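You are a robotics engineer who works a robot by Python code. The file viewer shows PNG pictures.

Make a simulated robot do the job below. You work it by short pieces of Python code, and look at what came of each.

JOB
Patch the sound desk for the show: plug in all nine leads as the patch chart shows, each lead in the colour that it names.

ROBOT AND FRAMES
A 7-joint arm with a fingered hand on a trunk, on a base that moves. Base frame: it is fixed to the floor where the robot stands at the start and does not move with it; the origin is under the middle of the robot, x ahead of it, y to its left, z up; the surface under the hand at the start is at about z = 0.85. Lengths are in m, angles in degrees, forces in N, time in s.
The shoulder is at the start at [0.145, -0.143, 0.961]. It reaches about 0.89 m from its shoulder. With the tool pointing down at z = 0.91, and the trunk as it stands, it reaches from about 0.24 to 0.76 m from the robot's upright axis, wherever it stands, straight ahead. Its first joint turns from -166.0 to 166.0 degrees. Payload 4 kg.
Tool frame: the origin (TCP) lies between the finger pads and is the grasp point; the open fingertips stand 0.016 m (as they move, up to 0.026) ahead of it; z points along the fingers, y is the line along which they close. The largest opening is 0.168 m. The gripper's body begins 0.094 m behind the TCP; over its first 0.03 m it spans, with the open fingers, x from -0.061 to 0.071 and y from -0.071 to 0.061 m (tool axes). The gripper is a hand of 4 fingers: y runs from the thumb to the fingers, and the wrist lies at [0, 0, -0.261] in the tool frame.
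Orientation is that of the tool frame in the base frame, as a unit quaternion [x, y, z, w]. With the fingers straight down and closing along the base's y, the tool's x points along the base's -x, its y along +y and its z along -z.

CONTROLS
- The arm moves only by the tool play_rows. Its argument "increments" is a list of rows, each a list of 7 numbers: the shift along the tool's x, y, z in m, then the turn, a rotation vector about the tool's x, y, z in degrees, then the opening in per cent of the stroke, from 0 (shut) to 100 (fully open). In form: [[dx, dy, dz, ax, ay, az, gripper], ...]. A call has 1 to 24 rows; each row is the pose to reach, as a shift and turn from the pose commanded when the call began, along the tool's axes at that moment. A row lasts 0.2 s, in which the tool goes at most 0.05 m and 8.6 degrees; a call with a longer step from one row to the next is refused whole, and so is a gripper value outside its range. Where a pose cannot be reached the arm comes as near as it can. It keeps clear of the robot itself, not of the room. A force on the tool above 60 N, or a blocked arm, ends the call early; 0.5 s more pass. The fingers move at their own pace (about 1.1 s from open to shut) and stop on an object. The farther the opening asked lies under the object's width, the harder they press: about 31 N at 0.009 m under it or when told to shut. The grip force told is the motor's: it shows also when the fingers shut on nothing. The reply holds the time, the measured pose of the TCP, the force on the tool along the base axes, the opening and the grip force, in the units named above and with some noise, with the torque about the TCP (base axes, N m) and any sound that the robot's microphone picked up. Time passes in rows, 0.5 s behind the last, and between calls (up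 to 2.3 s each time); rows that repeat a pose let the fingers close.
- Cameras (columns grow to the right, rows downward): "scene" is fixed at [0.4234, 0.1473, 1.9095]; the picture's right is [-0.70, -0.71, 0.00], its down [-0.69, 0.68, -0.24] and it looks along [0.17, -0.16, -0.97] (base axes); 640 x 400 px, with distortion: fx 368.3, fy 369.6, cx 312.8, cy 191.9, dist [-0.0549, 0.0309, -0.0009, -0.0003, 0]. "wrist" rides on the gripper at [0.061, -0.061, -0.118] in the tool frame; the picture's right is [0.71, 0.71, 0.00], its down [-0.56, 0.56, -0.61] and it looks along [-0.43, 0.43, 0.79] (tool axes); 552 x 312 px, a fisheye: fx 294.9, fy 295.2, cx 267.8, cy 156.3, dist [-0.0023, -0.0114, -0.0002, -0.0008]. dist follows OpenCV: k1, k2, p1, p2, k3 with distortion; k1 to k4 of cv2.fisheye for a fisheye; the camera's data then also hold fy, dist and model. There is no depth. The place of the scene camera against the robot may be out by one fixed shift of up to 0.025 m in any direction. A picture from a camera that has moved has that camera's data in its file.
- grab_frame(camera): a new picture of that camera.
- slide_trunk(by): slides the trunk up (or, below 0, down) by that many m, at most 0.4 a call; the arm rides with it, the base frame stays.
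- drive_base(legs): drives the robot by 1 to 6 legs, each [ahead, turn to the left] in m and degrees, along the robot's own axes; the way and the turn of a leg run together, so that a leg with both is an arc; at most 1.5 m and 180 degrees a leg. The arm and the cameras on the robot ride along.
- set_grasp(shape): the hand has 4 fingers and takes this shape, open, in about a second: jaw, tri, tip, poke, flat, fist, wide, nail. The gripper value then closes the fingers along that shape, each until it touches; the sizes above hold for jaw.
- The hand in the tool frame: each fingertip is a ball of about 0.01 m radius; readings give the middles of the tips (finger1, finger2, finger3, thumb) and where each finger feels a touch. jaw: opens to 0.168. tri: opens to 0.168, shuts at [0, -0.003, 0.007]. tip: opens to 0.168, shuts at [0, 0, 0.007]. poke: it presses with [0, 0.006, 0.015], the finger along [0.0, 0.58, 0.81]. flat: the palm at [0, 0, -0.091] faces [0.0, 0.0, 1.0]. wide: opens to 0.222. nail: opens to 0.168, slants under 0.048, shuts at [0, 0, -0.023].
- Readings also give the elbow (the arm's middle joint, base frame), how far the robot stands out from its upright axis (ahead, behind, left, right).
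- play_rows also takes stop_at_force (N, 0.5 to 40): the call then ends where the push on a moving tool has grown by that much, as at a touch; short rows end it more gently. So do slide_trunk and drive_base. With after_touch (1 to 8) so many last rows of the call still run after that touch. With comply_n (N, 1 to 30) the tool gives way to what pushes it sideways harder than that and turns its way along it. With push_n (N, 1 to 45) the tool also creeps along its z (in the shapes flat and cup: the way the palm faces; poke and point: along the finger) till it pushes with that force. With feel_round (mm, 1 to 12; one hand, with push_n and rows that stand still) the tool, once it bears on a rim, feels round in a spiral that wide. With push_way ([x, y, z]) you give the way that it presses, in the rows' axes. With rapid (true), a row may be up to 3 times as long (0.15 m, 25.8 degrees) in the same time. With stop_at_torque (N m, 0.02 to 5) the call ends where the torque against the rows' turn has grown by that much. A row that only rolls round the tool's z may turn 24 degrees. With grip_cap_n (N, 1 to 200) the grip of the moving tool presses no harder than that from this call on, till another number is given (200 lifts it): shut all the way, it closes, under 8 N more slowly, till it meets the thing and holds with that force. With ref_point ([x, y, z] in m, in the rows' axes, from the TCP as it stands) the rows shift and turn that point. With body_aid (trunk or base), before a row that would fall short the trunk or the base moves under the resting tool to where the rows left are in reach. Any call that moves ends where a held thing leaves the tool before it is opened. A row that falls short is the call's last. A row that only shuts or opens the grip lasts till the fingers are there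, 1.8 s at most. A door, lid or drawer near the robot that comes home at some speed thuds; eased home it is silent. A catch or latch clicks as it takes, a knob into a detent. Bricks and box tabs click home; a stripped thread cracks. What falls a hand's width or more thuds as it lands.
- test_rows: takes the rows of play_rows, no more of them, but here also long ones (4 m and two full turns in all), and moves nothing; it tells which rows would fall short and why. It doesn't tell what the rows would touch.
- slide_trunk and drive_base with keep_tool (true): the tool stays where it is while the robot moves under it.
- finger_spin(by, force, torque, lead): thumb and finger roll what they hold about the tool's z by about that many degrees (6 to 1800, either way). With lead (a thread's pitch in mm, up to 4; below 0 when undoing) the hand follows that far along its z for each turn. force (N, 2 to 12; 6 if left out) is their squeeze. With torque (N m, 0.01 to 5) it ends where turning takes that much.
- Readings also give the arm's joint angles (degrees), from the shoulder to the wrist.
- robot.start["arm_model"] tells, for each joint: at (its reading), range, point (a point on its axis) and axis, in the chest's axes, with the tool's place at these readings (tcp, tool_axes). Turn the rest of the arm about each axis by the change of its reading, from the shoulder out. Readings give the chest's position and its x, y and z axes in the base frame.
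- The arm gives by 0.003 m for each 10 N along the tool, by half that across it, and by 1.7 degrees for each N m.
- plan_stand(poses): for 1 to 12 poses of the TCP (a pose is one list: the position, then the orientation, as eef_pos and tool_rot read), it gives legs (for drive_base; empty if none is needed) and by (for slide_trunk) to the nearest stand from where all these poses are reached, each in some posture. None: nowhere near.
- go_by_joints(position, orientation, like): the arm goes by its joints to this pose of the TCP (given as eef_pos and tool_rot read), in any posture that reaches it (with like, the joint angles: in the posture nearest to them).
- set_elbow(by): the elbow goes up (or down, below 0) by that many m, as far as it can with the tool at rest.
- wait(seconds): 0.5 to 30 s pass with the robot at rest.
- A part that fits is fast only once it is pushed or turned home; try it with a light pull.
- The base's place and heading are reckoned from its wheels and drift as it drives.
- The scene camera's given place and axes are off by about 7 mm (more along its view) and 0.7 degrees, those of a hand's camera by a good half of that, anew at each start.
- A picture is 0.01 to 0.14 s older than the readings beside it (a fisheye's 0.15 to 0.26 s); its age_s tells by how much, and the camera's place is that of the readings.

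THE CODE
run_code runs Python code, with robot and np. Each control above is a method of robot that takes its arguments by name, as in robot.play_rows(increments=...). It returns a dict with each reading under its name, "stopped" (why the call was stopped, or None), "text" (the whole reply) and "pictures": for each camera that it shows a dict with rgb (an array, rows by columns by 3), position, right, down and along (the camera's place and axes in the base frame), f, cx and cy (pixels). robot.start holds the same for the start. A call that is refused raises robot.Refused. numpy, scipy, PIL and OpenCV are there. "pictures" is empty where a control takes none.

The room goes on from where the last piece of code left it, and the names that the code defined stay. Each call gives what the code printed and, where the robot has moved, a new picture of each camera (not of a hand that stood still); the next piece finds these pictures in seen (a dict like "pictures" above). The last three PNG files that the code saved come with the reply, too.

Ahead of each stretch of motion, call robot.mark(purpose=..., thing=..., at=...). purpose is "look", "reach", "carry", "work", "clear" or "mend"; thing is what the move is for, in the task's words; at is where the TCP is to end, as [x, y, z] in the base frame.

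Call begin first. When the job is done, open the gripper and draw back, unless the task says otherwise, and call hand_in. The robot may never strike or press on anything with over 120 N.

Request:
begin()

```text
The code runs in /workdir/runs/start0.
clock: 0.0
eef_pos: [0.344, -0.1736, 1.1399]
tool_rot: [-0.001, 1.0, 0.0, -0.001]
wrist_force: [0.4, 0.2, -0.1]
ft_torque: [0.02, -0.04, 0.03]
finger_gap: 0.1681
finger_force: 0.0
shape: jaw
fingertips: [[0.0932, -0.0001, 0.0068], [-0.0001, 0.0931, 0.0072], [-0.0933, 0.0, 0.0076], [0.0005, -0.0926, 0.0066]]
joint angles: [59.3, -50.4, -22.4, 98.6, 0.0, 103.8, -98.9]
elbow: [0.0807, -0.132, 1.2961]
trunk travel left (down, up): [-0.525, 0.065]
robot x, y, heading: [-0.0014, -0.0028, 0.1]
stands out: [0.45, 0.255, 0.267, 0.279]
chest position: [-0.0004, -0.0005, 1.0398]
chest axes: [[1.0, 0.0, 0.0], [0.0, 1.0, 0.0], [0.0, 0.0, 1.0]]
at 0 s; pictures: scene, wrist
```

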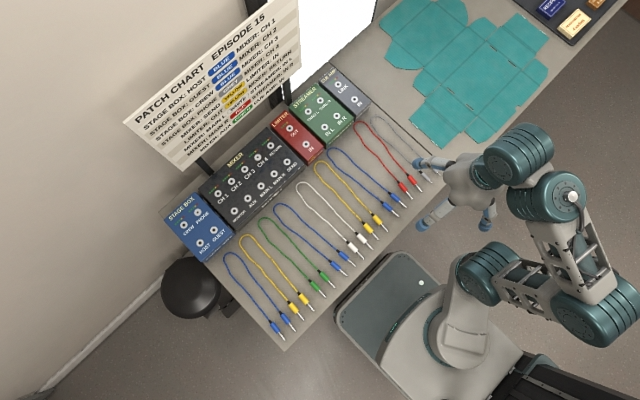

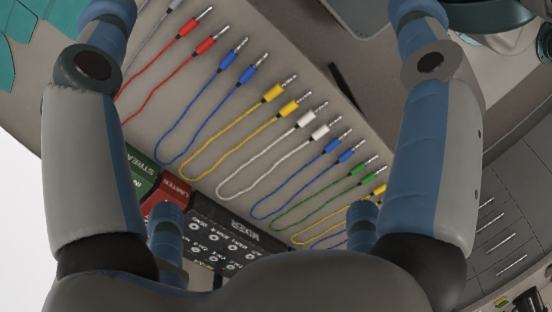

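```python
import numpy as np, cv2
from PIL import Image
print(robot.start.keys())
for k,v in robot.start.items():
    if k not in('pictures','text'): print(k, v)
for c,p in robot.start['pictures'].items():
    print(c,{k:v for k,v in p.items() if k!='rgb'})
s=robot.start['pictures']['scene']['rgb']
Image.fromarray(s).save('scene0.png')
def crop(img,x0,y0,x1,y1,f,name,rot=0):
    im=Image.fromarray(img[y0:y1,x0:x1]).resize(((x1-x0)*f,(y1-y0)*f),Image.LANCZOS)
    if rot: im=im.rotate(rot,Image.BICUBIC,expand=True)
    im.save(name)
crop(s,110,0,310,175,6,'a.png',-35)
crop(s,150,50,450,360,4,'b.png')
```

```text
dict_keys(['stopped', 'text', 'clock', 'eef_pos', 'tool_rot', 'wrist_force', 'ft_torque', 'finger_gap', 'finger_force', 'shape', 'fingertips', 'joint angles', 'elbow', 'trunk travel left (down, up)', 'robot x, y, heading', 'stands out', 'chest position', 'chest axes', 'pictures', 'arm_model'])
stopped None
clock 0.0
eef_pos [0.344, -0.1736, 1.1399]
tool_rot [-0.001, 1.0, 0.0, -0.001]
wrist_force [0.4, 0.2, -0.1]
ft_torque [0.02, -0.04, 0.03]
finger_gap 0.1681
finger_force 0.0
shape jaw
fingertips [[0.0932, -0.0001, 0.0068], [-0.0001, 0.0931, 0.0072], [-0.0933, 0.0, 0.0076], [0.0005, -0.0926, 0.0066]]
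joint angles [59.3, -50.4, -22.4, 98.6, 0.0, 103.8, -98.9]
elbow [0.0807, -0.132, 1.2961]
trunk travel left (down, up) [-0.525, 0.065]
robot x, y, heading [-0.0014, -0.0028, 0.1]
stands out [0.45, 0.255, 0.267, 0.279]
chest position [-0.0004, -0.0005, 1.0398]
chest axes [[1.0, 0.0, 0.0], [0.0, 1.0, 0.0], [0.0, 0.0, 1.0]]
arm_model {'at': [59.33, -50.42, -22.38, 98.6, -0.04, 103.77, -98.86], 'range': [[-164.0, 164.0], [-135.0, 135.0], [-84.0, 118.0], [2.0, 147.0], [-84.0, 84.0], [-115.0, 115.0], [-172.0, 172.0]], 'point': [[0.06, 0.0, -0.1597], [0.1447, -0.1428, -0.0797], [0.1447, -0.1428, 0.0001], [0.0789, -0.1324, 0.2563], [0.2734, -0.1629, 0.3415], [0.3453, -0.1741, 0.3594], [0.3453, -0.1741, 0.2894]], 'axis': [[0.0, 0.0, -1.0], [0.0, 0.0, -1.0], [0.1548, 0.9879, 0.0], [0.1548, 0.9879, 0.0], [0.2352, -0.0369, -0.9713], [0.154, 0.9881, -0.0002], [0.0, -0.0002, -1.0]], 'slides': [False, False, False, False, False, False, False], 'tcp': [0.3453, -0.1742, 0.0986], 'tool_axes': [[-1.0, 0.0, 0.0], [0.0, 1.0, -0.0002], [0.0, -0.0002, -1.0]]}
scene {'position': array([0.4234, 0.1473, 1.9095]), 'right': array([-0.6998, -0.7143,  0.    ]), 'down': array([-0.6942,  0.6801, -0.2355]), 'along': array([ 0.1682, -0.1648, -0.9719]), 'f': 368.3, 'cx': 312.8, 'cy': 191.9, 'fy': 369.6, 'dist': array([-0.0549,  0.0309, -0.0009, -0.0003,  0.    ]), 'model': 'radial', 'age_s': 0.058}
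wrist {'position': array([ 0.2825, -0.2348,  1.2577]), 'right': array([-0.7079,  0.7063, -0.0012]), 'down': array([0.5569, 0.5591, 0.6142]), 'along': array([ 0.4344,  0.4341, -0.7892]), 'f': 294.9, 'cx': 267.8, 'cy': 156.3, 'fy': 295.2, 'dist': array([-0.0023, -0.0114, -0.0002, -0.0008]), 'model': 'fisheye', 'age_s': 0.196}
at 0 s; pictures: scene0.png, a.png, b.png
```

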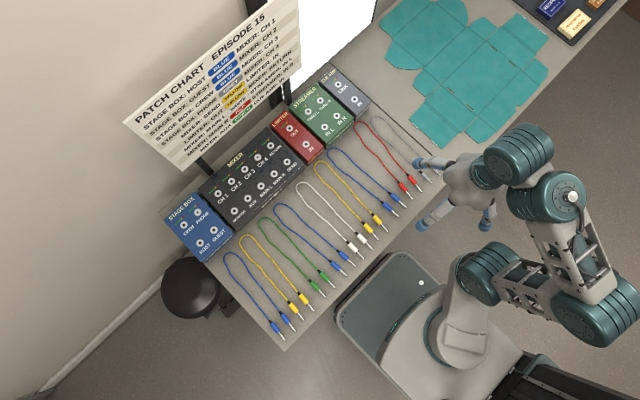

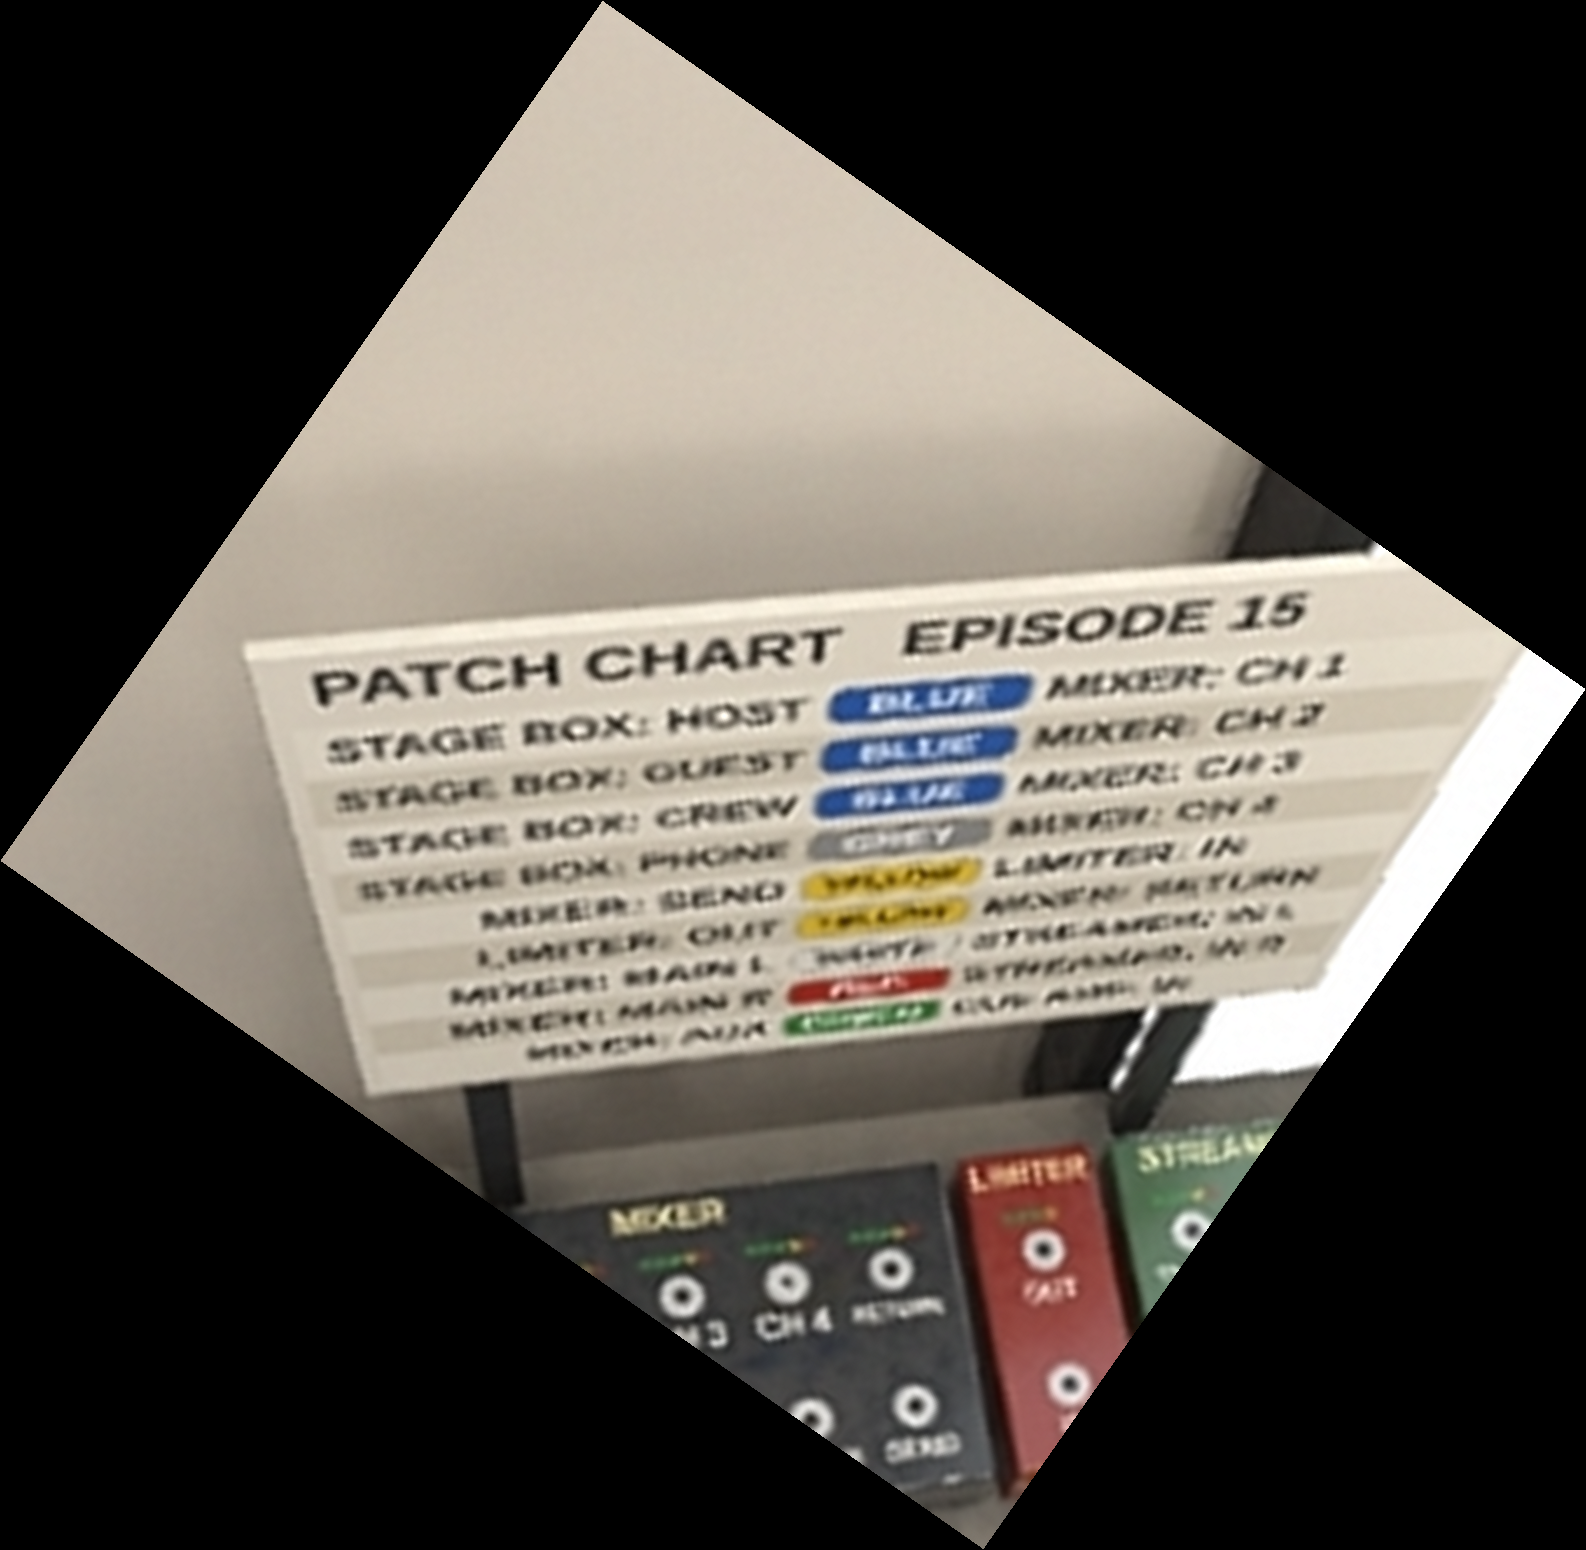

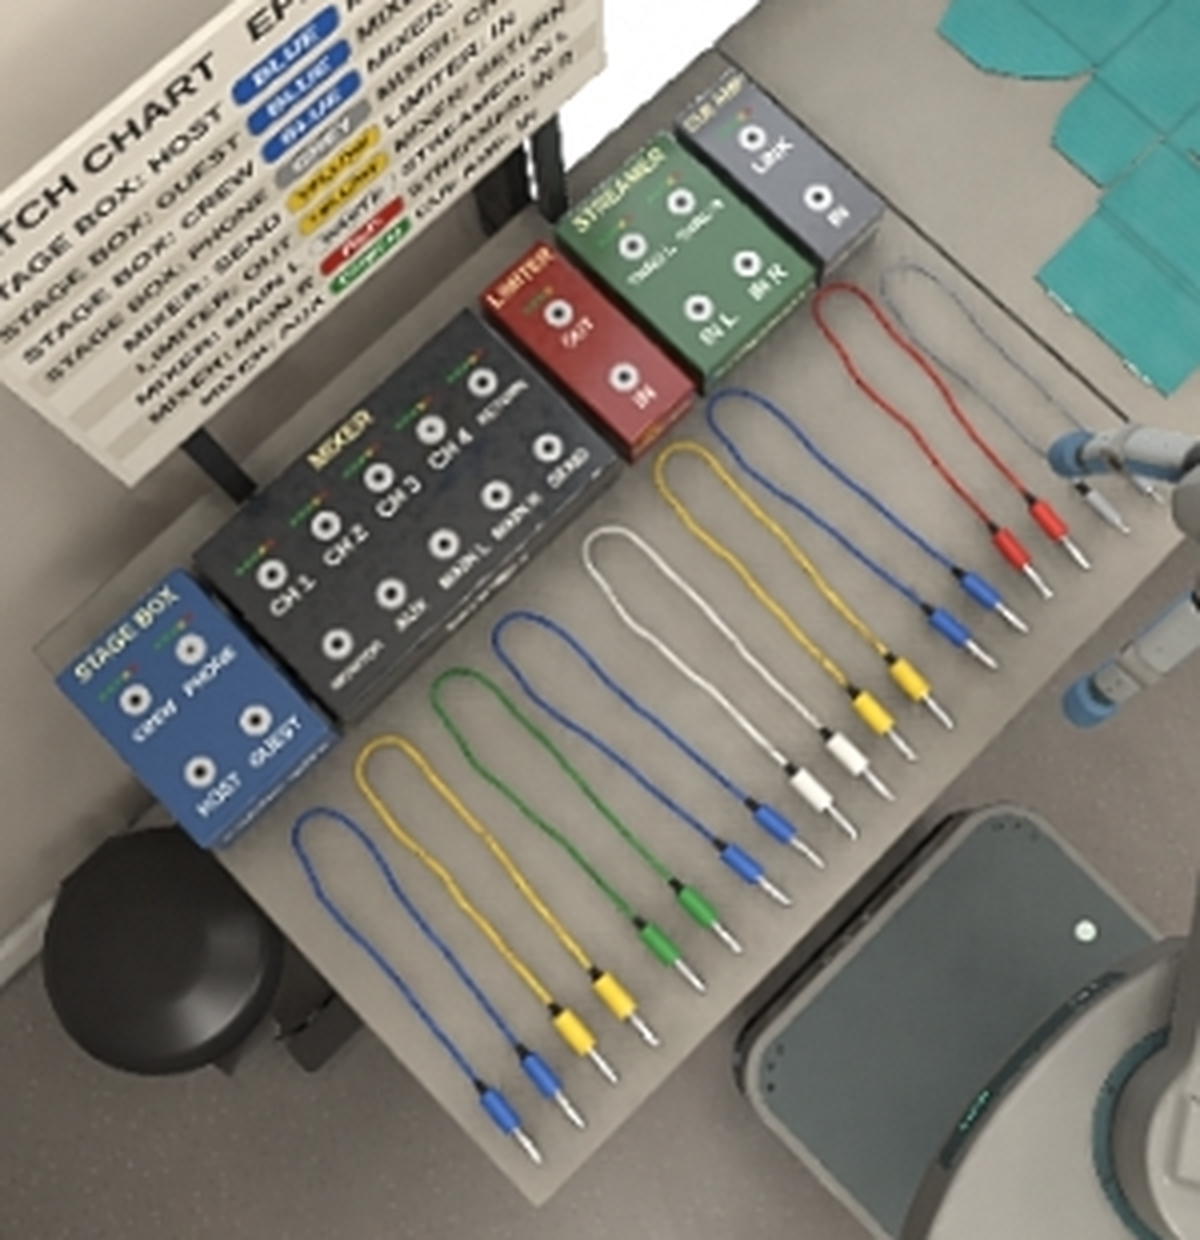

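```python
from scipy.spatial.transform import Rotation as Rot
def camR(p): return np.stack([p['right'],p['down'],p['along']],1)
def K_(p): return np.array([[p['f'],0,p['cx']],[0,p.get('fy',p['f']),p['cy']],[0,0,1.]])
def proj(p,P):
    P=np.asarray(P,float); sh=P.shape[:-1]; Q=(P.reshape(-1,3)-p['position'])@camR(p)
    d=np.asarray(p['dist'],float)
    if p['model']=='fisheye':
        r=np.hypot(Q[:,0],Q[:,1]); th=np.arctan2(r,Q[:,2])
        td=th*(1+d[0]*th**2+d[1]*th**4+d[2]*th**6+d[3]*th**8)
        x=Q[:,0]/np.maximum(r,1e-12)*td; y=Q[:,1]/np.maximum(r,1e-12)*td
    else:
        a=Q[:,0]/Q[:,2]; b=Q[:,1]/Q[:,2]; r2=a*a+b*b
        k=1+d[0]*r2+d[1]*r2**2+d[4]*r2**3
        x=a*k+2*d[2]*a*b+d[3]*(r2+2*a*a); y=b*k+d[2]*(r2+2*b*b)+2*d[3]*a*b
    return np.stack([p['f']*x+p['cx'],p['fy']*y+p['cy']],1).reshape(sh+(2,))
def ray(p,uv):
    uv=np.asarray(uv,float).reshape(-1,1,2); d=np.asarray(p['dist'],float)
    if p['model']=='fisheye':
        x=(uv[:,0,0]-p['cx'])/p['f']; y=(uv[:,0,1]-p['cy'])/p['fy']; td=np.hypot(x,y); th=td.copy()
        for _ in range(20): th=td/(1+d[0]*th**2+d[1]*th**4+d[2]*th**6+d[3]*th**8)
        s=np.sin(th)/np.maximum(td,1e-12); v=np.stack([x*s,y*s,np.cos(th)],1)
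    else:
        n=cv2.undistortPoints(uv,K_(p),d).reshape(-1,2); v=np.c_[n,np.ones(len(n))]
    v=v@camR(p).T; v/=np.linalg.norm(v,axis=1)[:,None]
    return v if len(v)>1 else v[0]
def onz(p,uv,z):
    v=ray(p,uv); t=(z-p['position'][2])/v[...,2]
    return p['position']+v*np.asarray(t)[...,None]
def avg(cam,n=8):
    ps=[]
    for i in range(n):
        r=robot.grab_frame(camera=cam); ps.append(r['pictures'][cam])
    p=dict(ps[-1]); p['rgb']=np.mean([q['rgb'].astype(float) for q in ps],0).round().astype(np.uint8)
    for k in('position','right','down','along'): p[k]=np.mean([q[k] for q in ps],0)
    return p
def topdown(p,z,xr,yr,res,name=None,grid=0.05):
    xs=np.arange(xr[1],xr[0],-res); ys=np.arange(yr[1],yr[0],-res)
    X,Y=np.meshgrid(xs,ys,indexing='ij'); uv=proj(p,np.stack([X,Y,np.full_like(X,z)],-1)).astype(np.float32)
    im=cv2.remap(p['rgb'],uv[...,0],uv[...,1],cv2.INTER_CUBIC)
    if grid:
        for x in np.arange(np.ceil(xr[0]/grid)*grid,xr[1],grid):
            r=int(round((xr[1]-x)/res)); cv2.line(im,(0,r),(12,r),(255,0,255),1); cv2.putText(im,'%.3f'%x,(14,r+4),0,0.4,(255,0,255),1)
        for y in np.arange(np.ceil(yr[0]/grid)*grid,yr[1],grid):
            c=int(round((yr[1]-y)/res)); cv2.line(im,(c,0),(c,12),(255,0,255),1); cv2.putText(im,'%.3f'%y,(c-18,24),0,0.4,(255,0,255),1)
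    if name: Image.fromarray(im).save(name)
    return im
S0=avg('scene',10); W0=avg('wrist',6)
topdown(S0,0.85,(0.25,0.9),(-0.4,0.55),0.0006,'a.png')
crop(W0['rgb'],0,0,552,312,3,'b.png')
crop(S0['rgb'],110,0,310,175,6,'c.png',-35)
print(robot.grab_frame(camera='scene')['text'])
```

```text
taken
at 0 s; pictures: a.png, b.png, c.png
```

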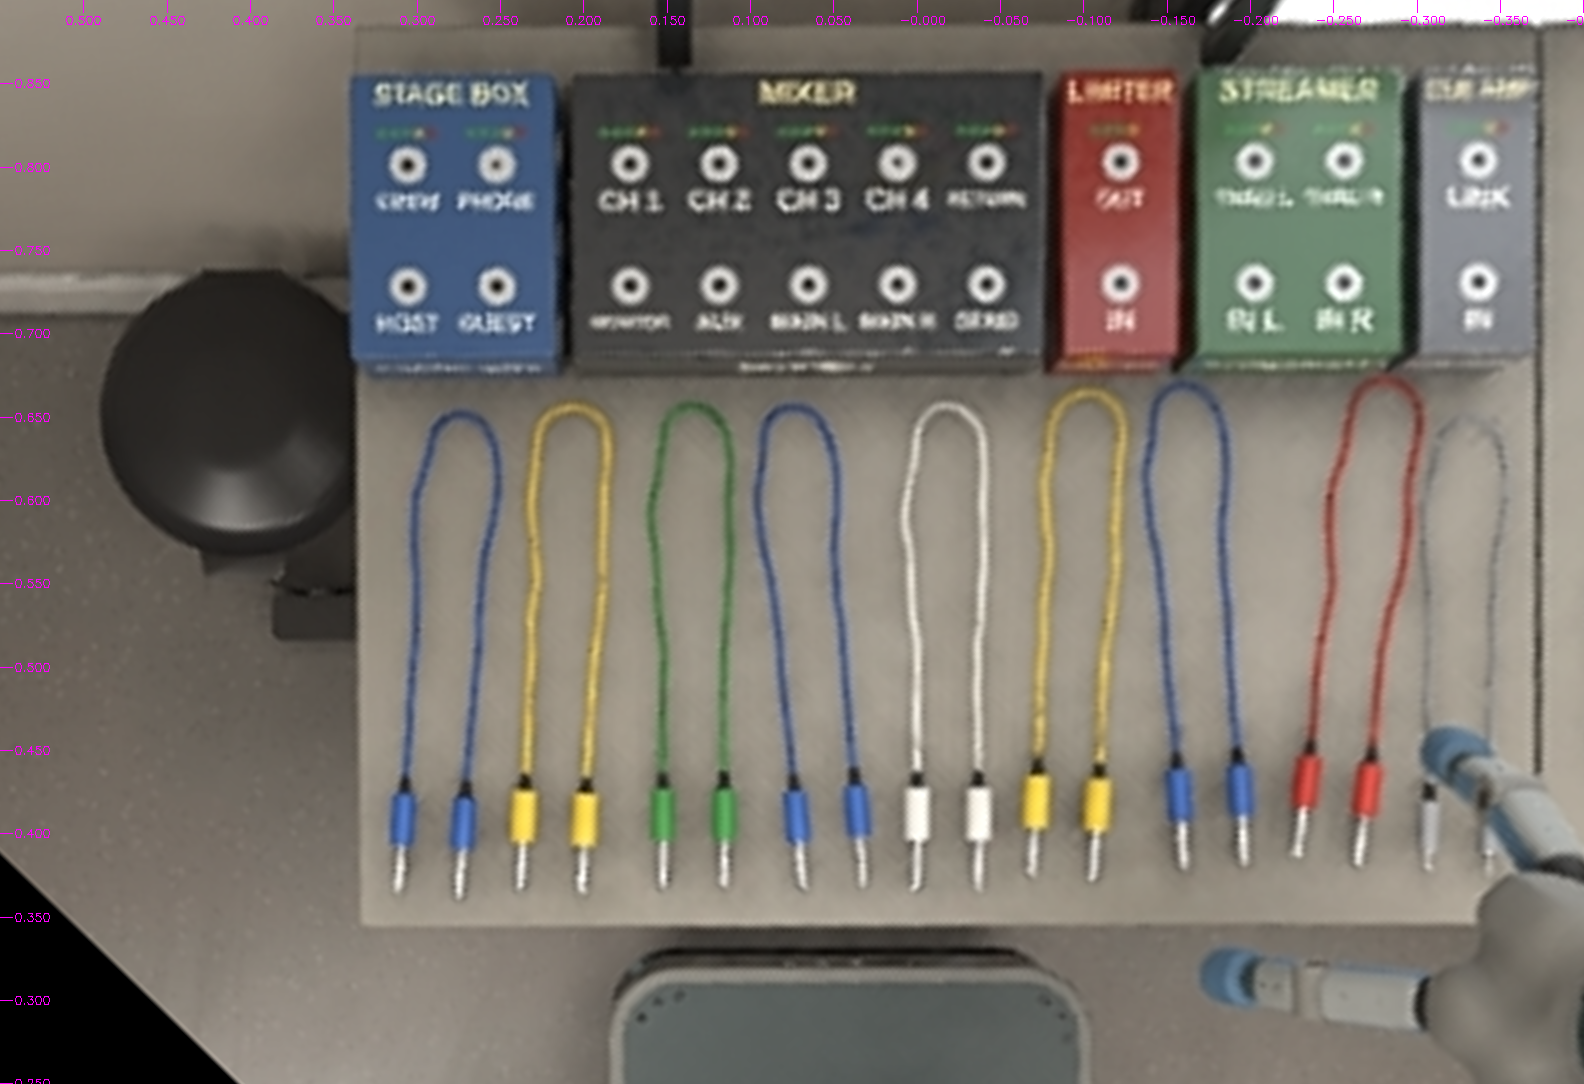

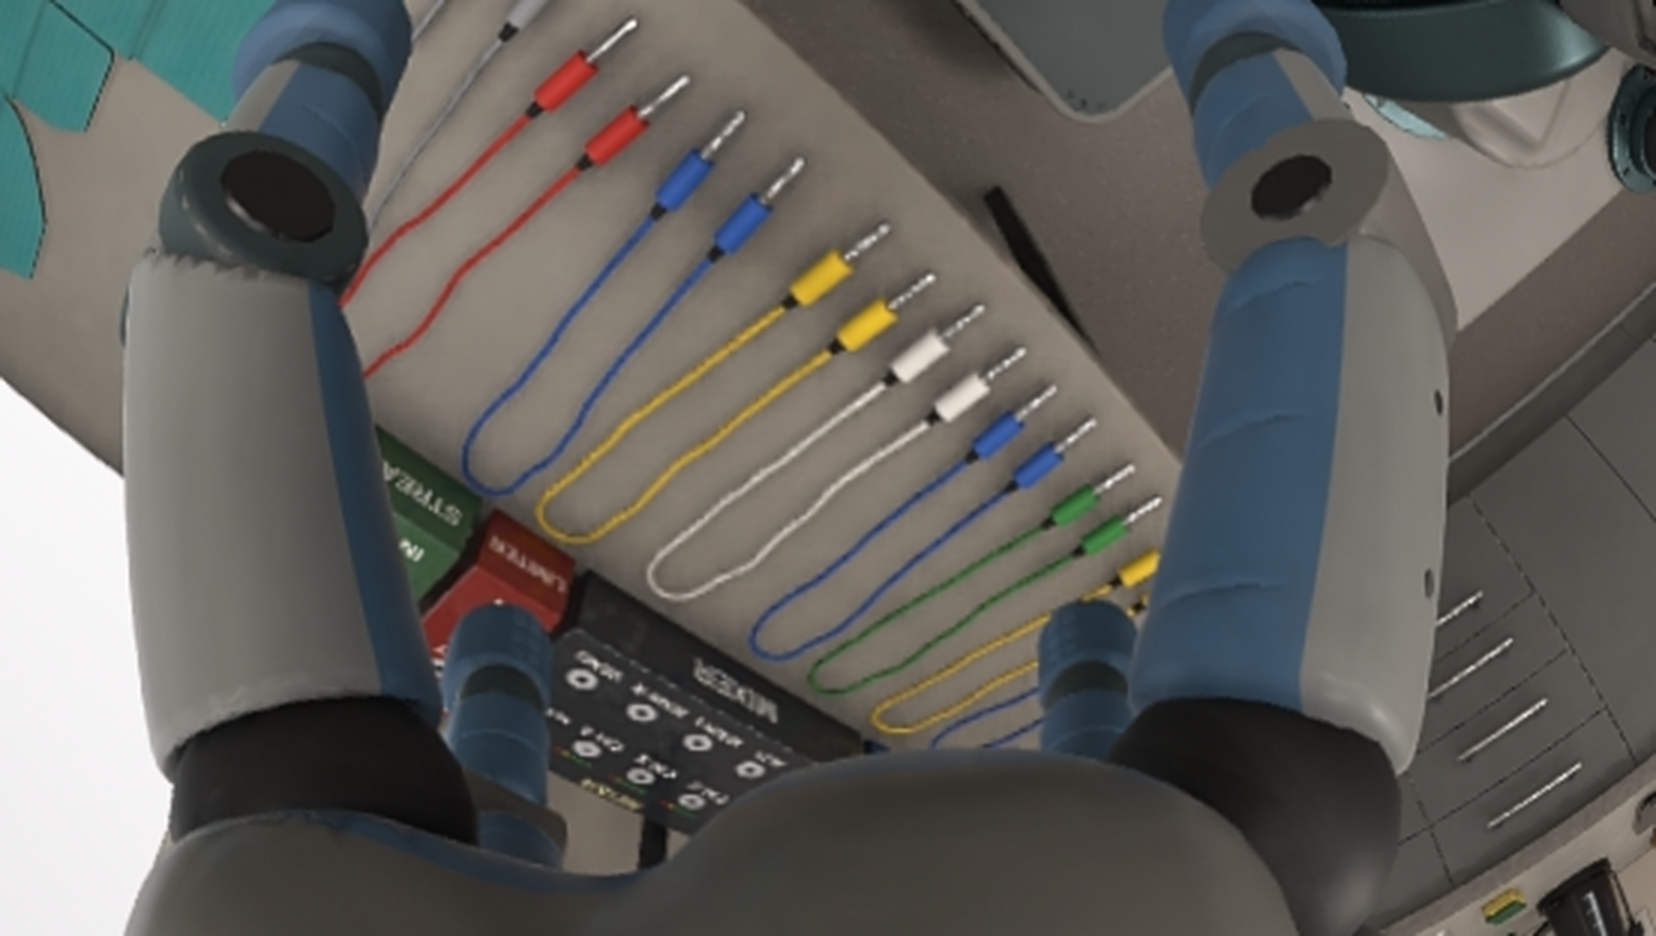

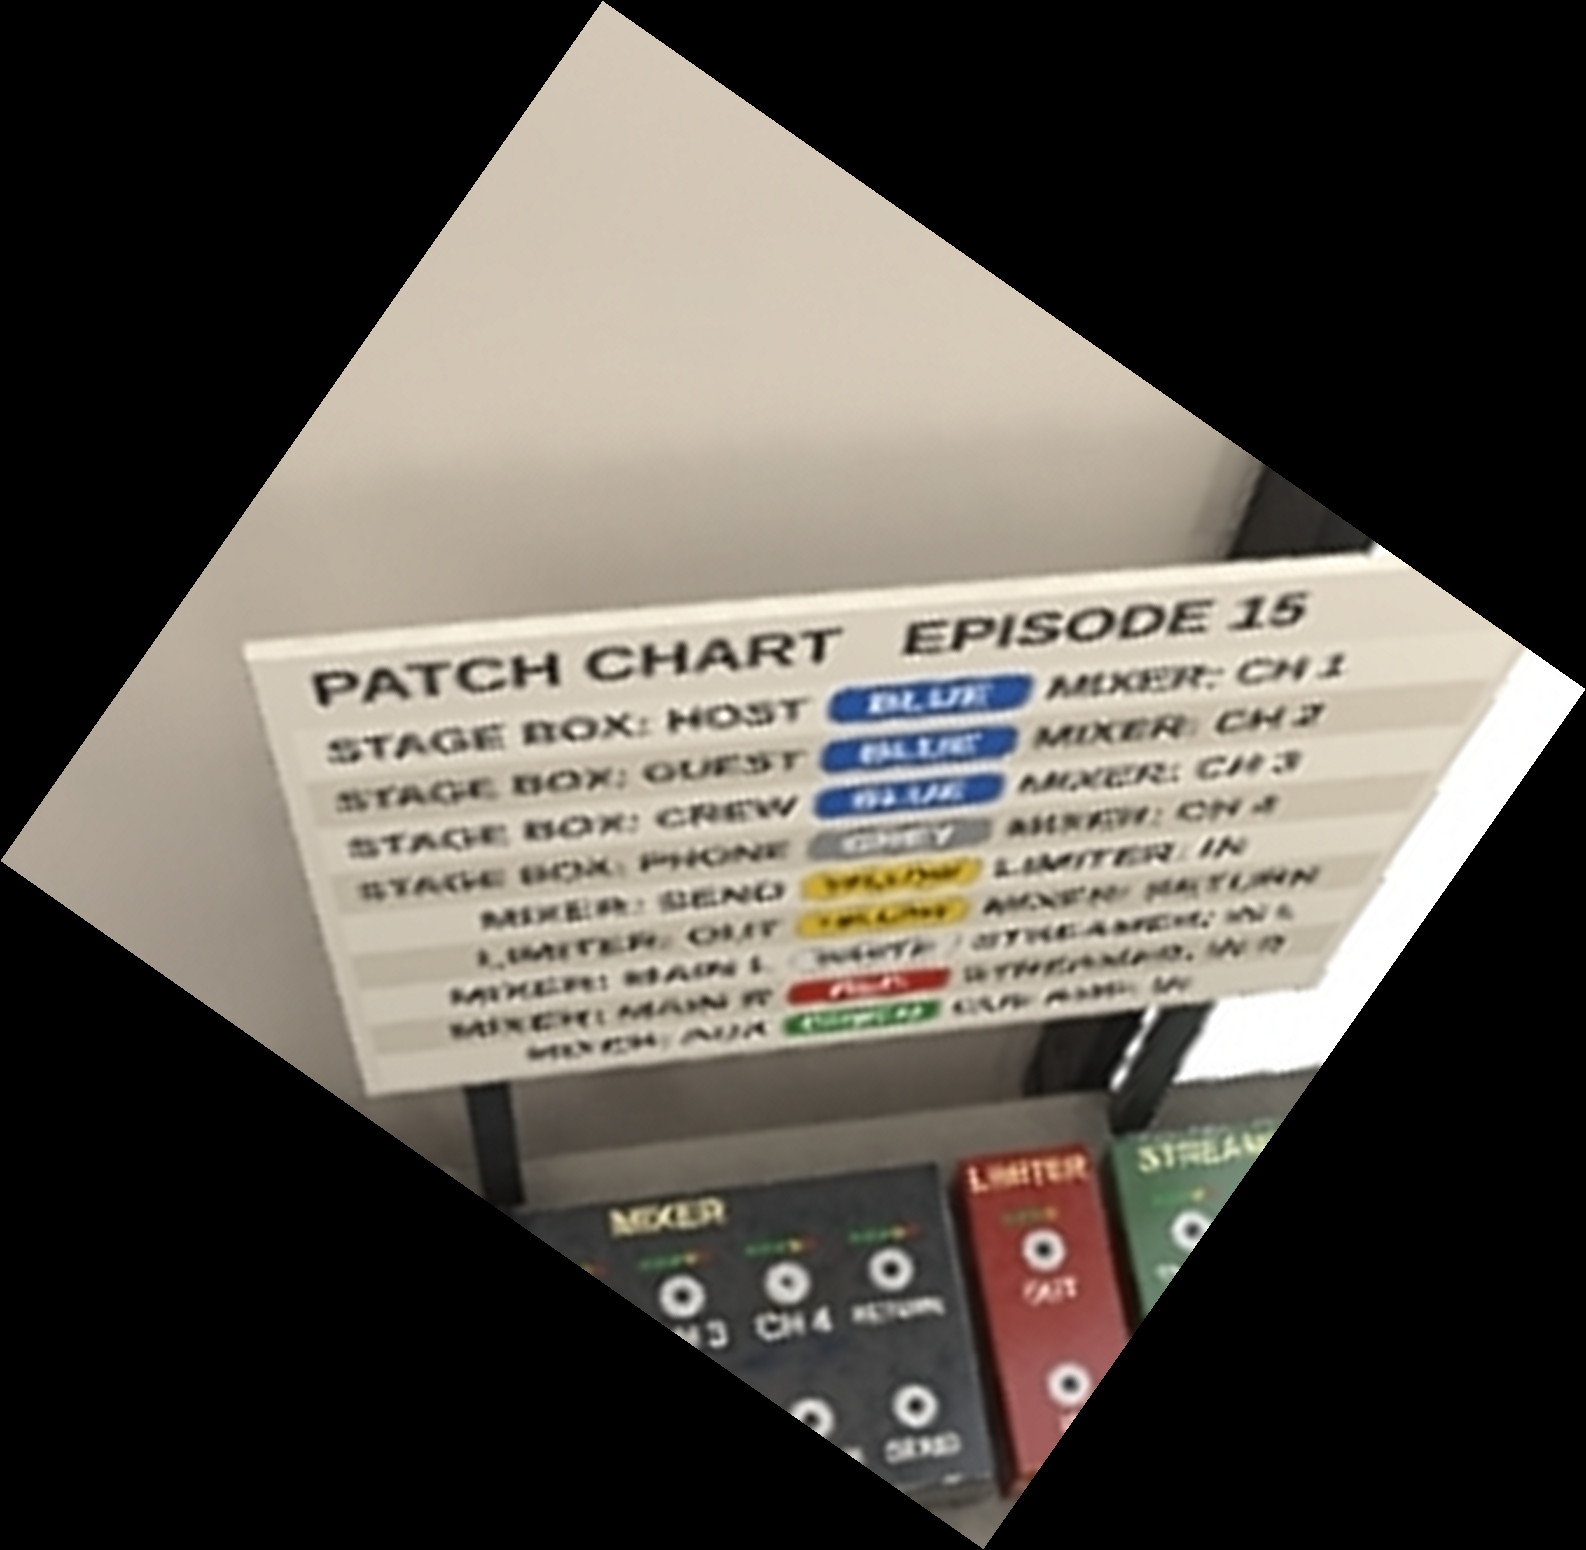

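```python
robot.mark(purpose='reach',thing='plug of a blue lead',at=[0.41,0.07,0.87])
r=robot.set_grasp(shape='tip')
print(r['text'])
S1=avg('scene',6); W1=avg('wrist',6)
crop(W1['rgb'],0,0,552,312,3,'b.png')
crop(S1['rgb'],380,100,580,280,6,'a.png')
```

```text
clock: 0.9
eef_pos: [0.3441, -0.1736, 1.1399]
tool_rot: [-0.001, 1.0, 0.0, -0.001]
wrist_force: [0.1, 0.2, 0.2]
ft_torque: [0.04, 0.03, -0.03]
finger_gap: 0.1681
finger_force: 0.1
shape: tip
fingertips: [[0.1202, 0.0005, -0.0095], [-0.0001, 0.0931, 0.0072], [-0.1212, -0.0002, -0.0079], [0.0005, -0.0926, 0.0066]]
joint angles: [59.3, -50.4, -22.4, 98.6, 0.0, 103.8, -98.9]
elbow: [0.0807, -0.132, 1.2961]
trunk travel left (down, up): [-0.525, 0.065]
robot x, y, heading: [-0.0014, -0.0028, 0.1]
stands out: [0.479, 0.255, 0.267, 0.279]
chest position: [-0.0004, -0.0005, 1.0398]
chest axes: [[1.0, 0.0, 0.0], [0.0, 1.0, 0.0], [0.0, 0.0, 1.0]]
at 1 s; pictures: scene, wrist, b.png, a.png
```

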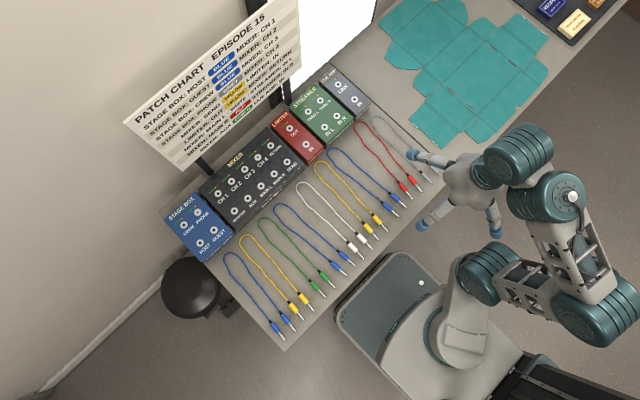

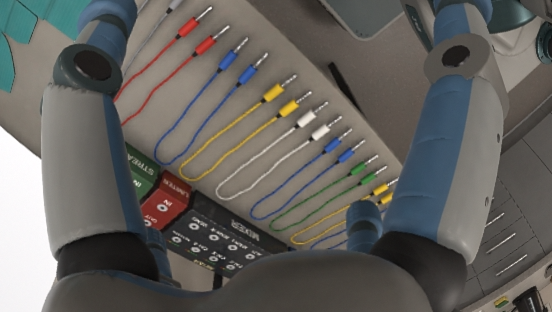

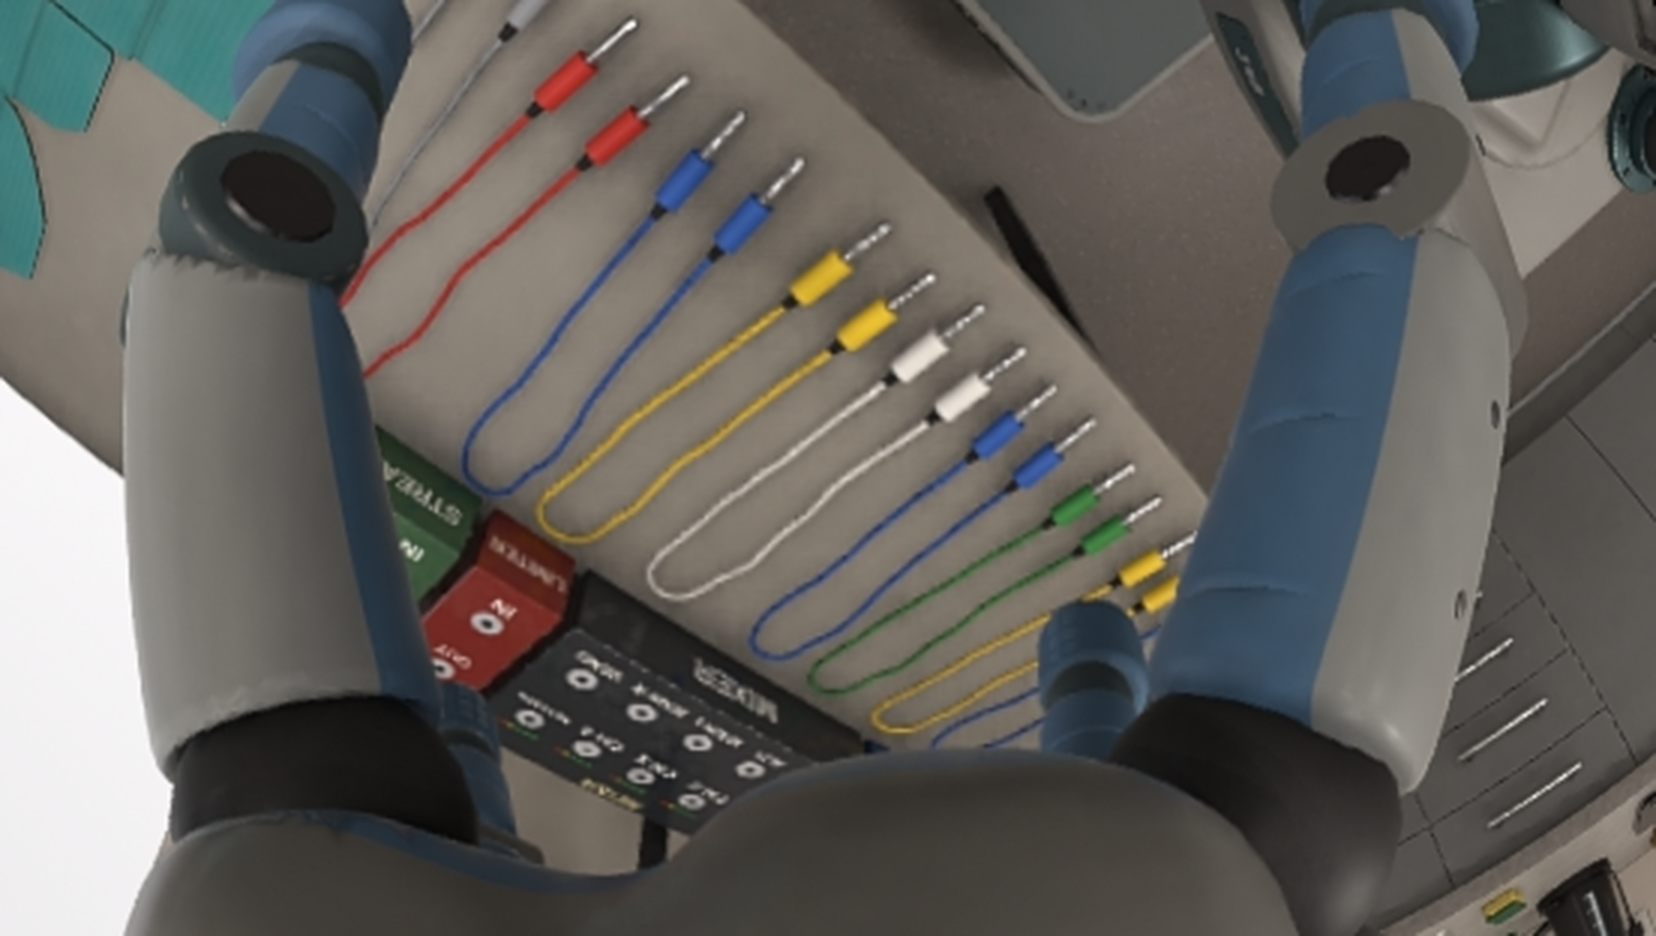

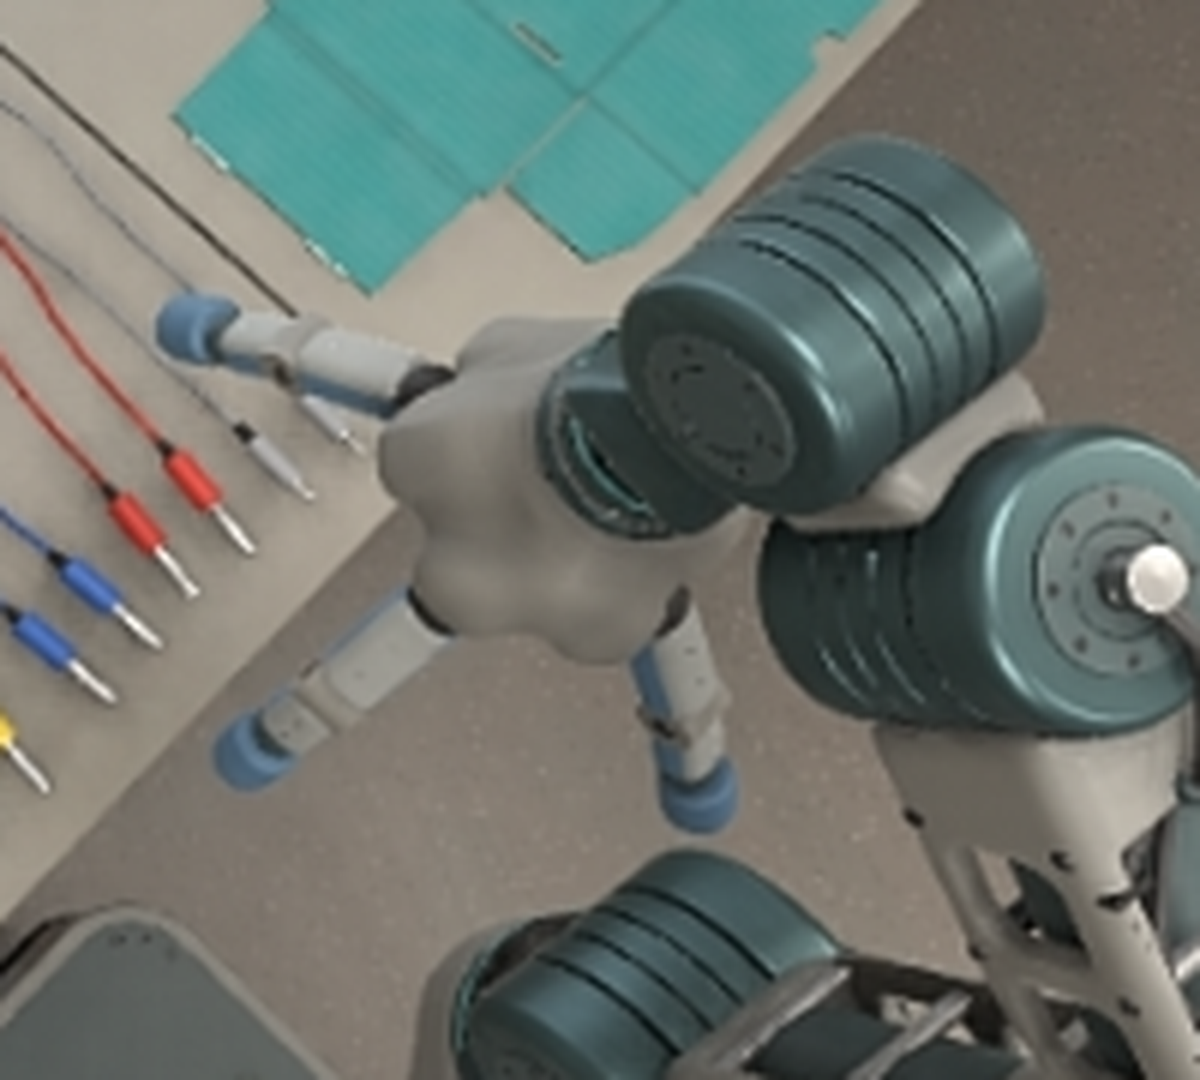

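```python
topdown(W1,0.857,(0.3,0.9),(-0.4,0.4),0.0006,'a.png')
topdown(W1,0.90,(0.6,0.9),(-0.2,0.2),0.0003,'b.png',grid=0.02)
topdown(S1,0.90,(0.6,0.9),(-0.4,0.4),0.0005,'c.png',grid=0.05)
```

```text
at 1 s; pictures: a.png, b.png, c.png
```

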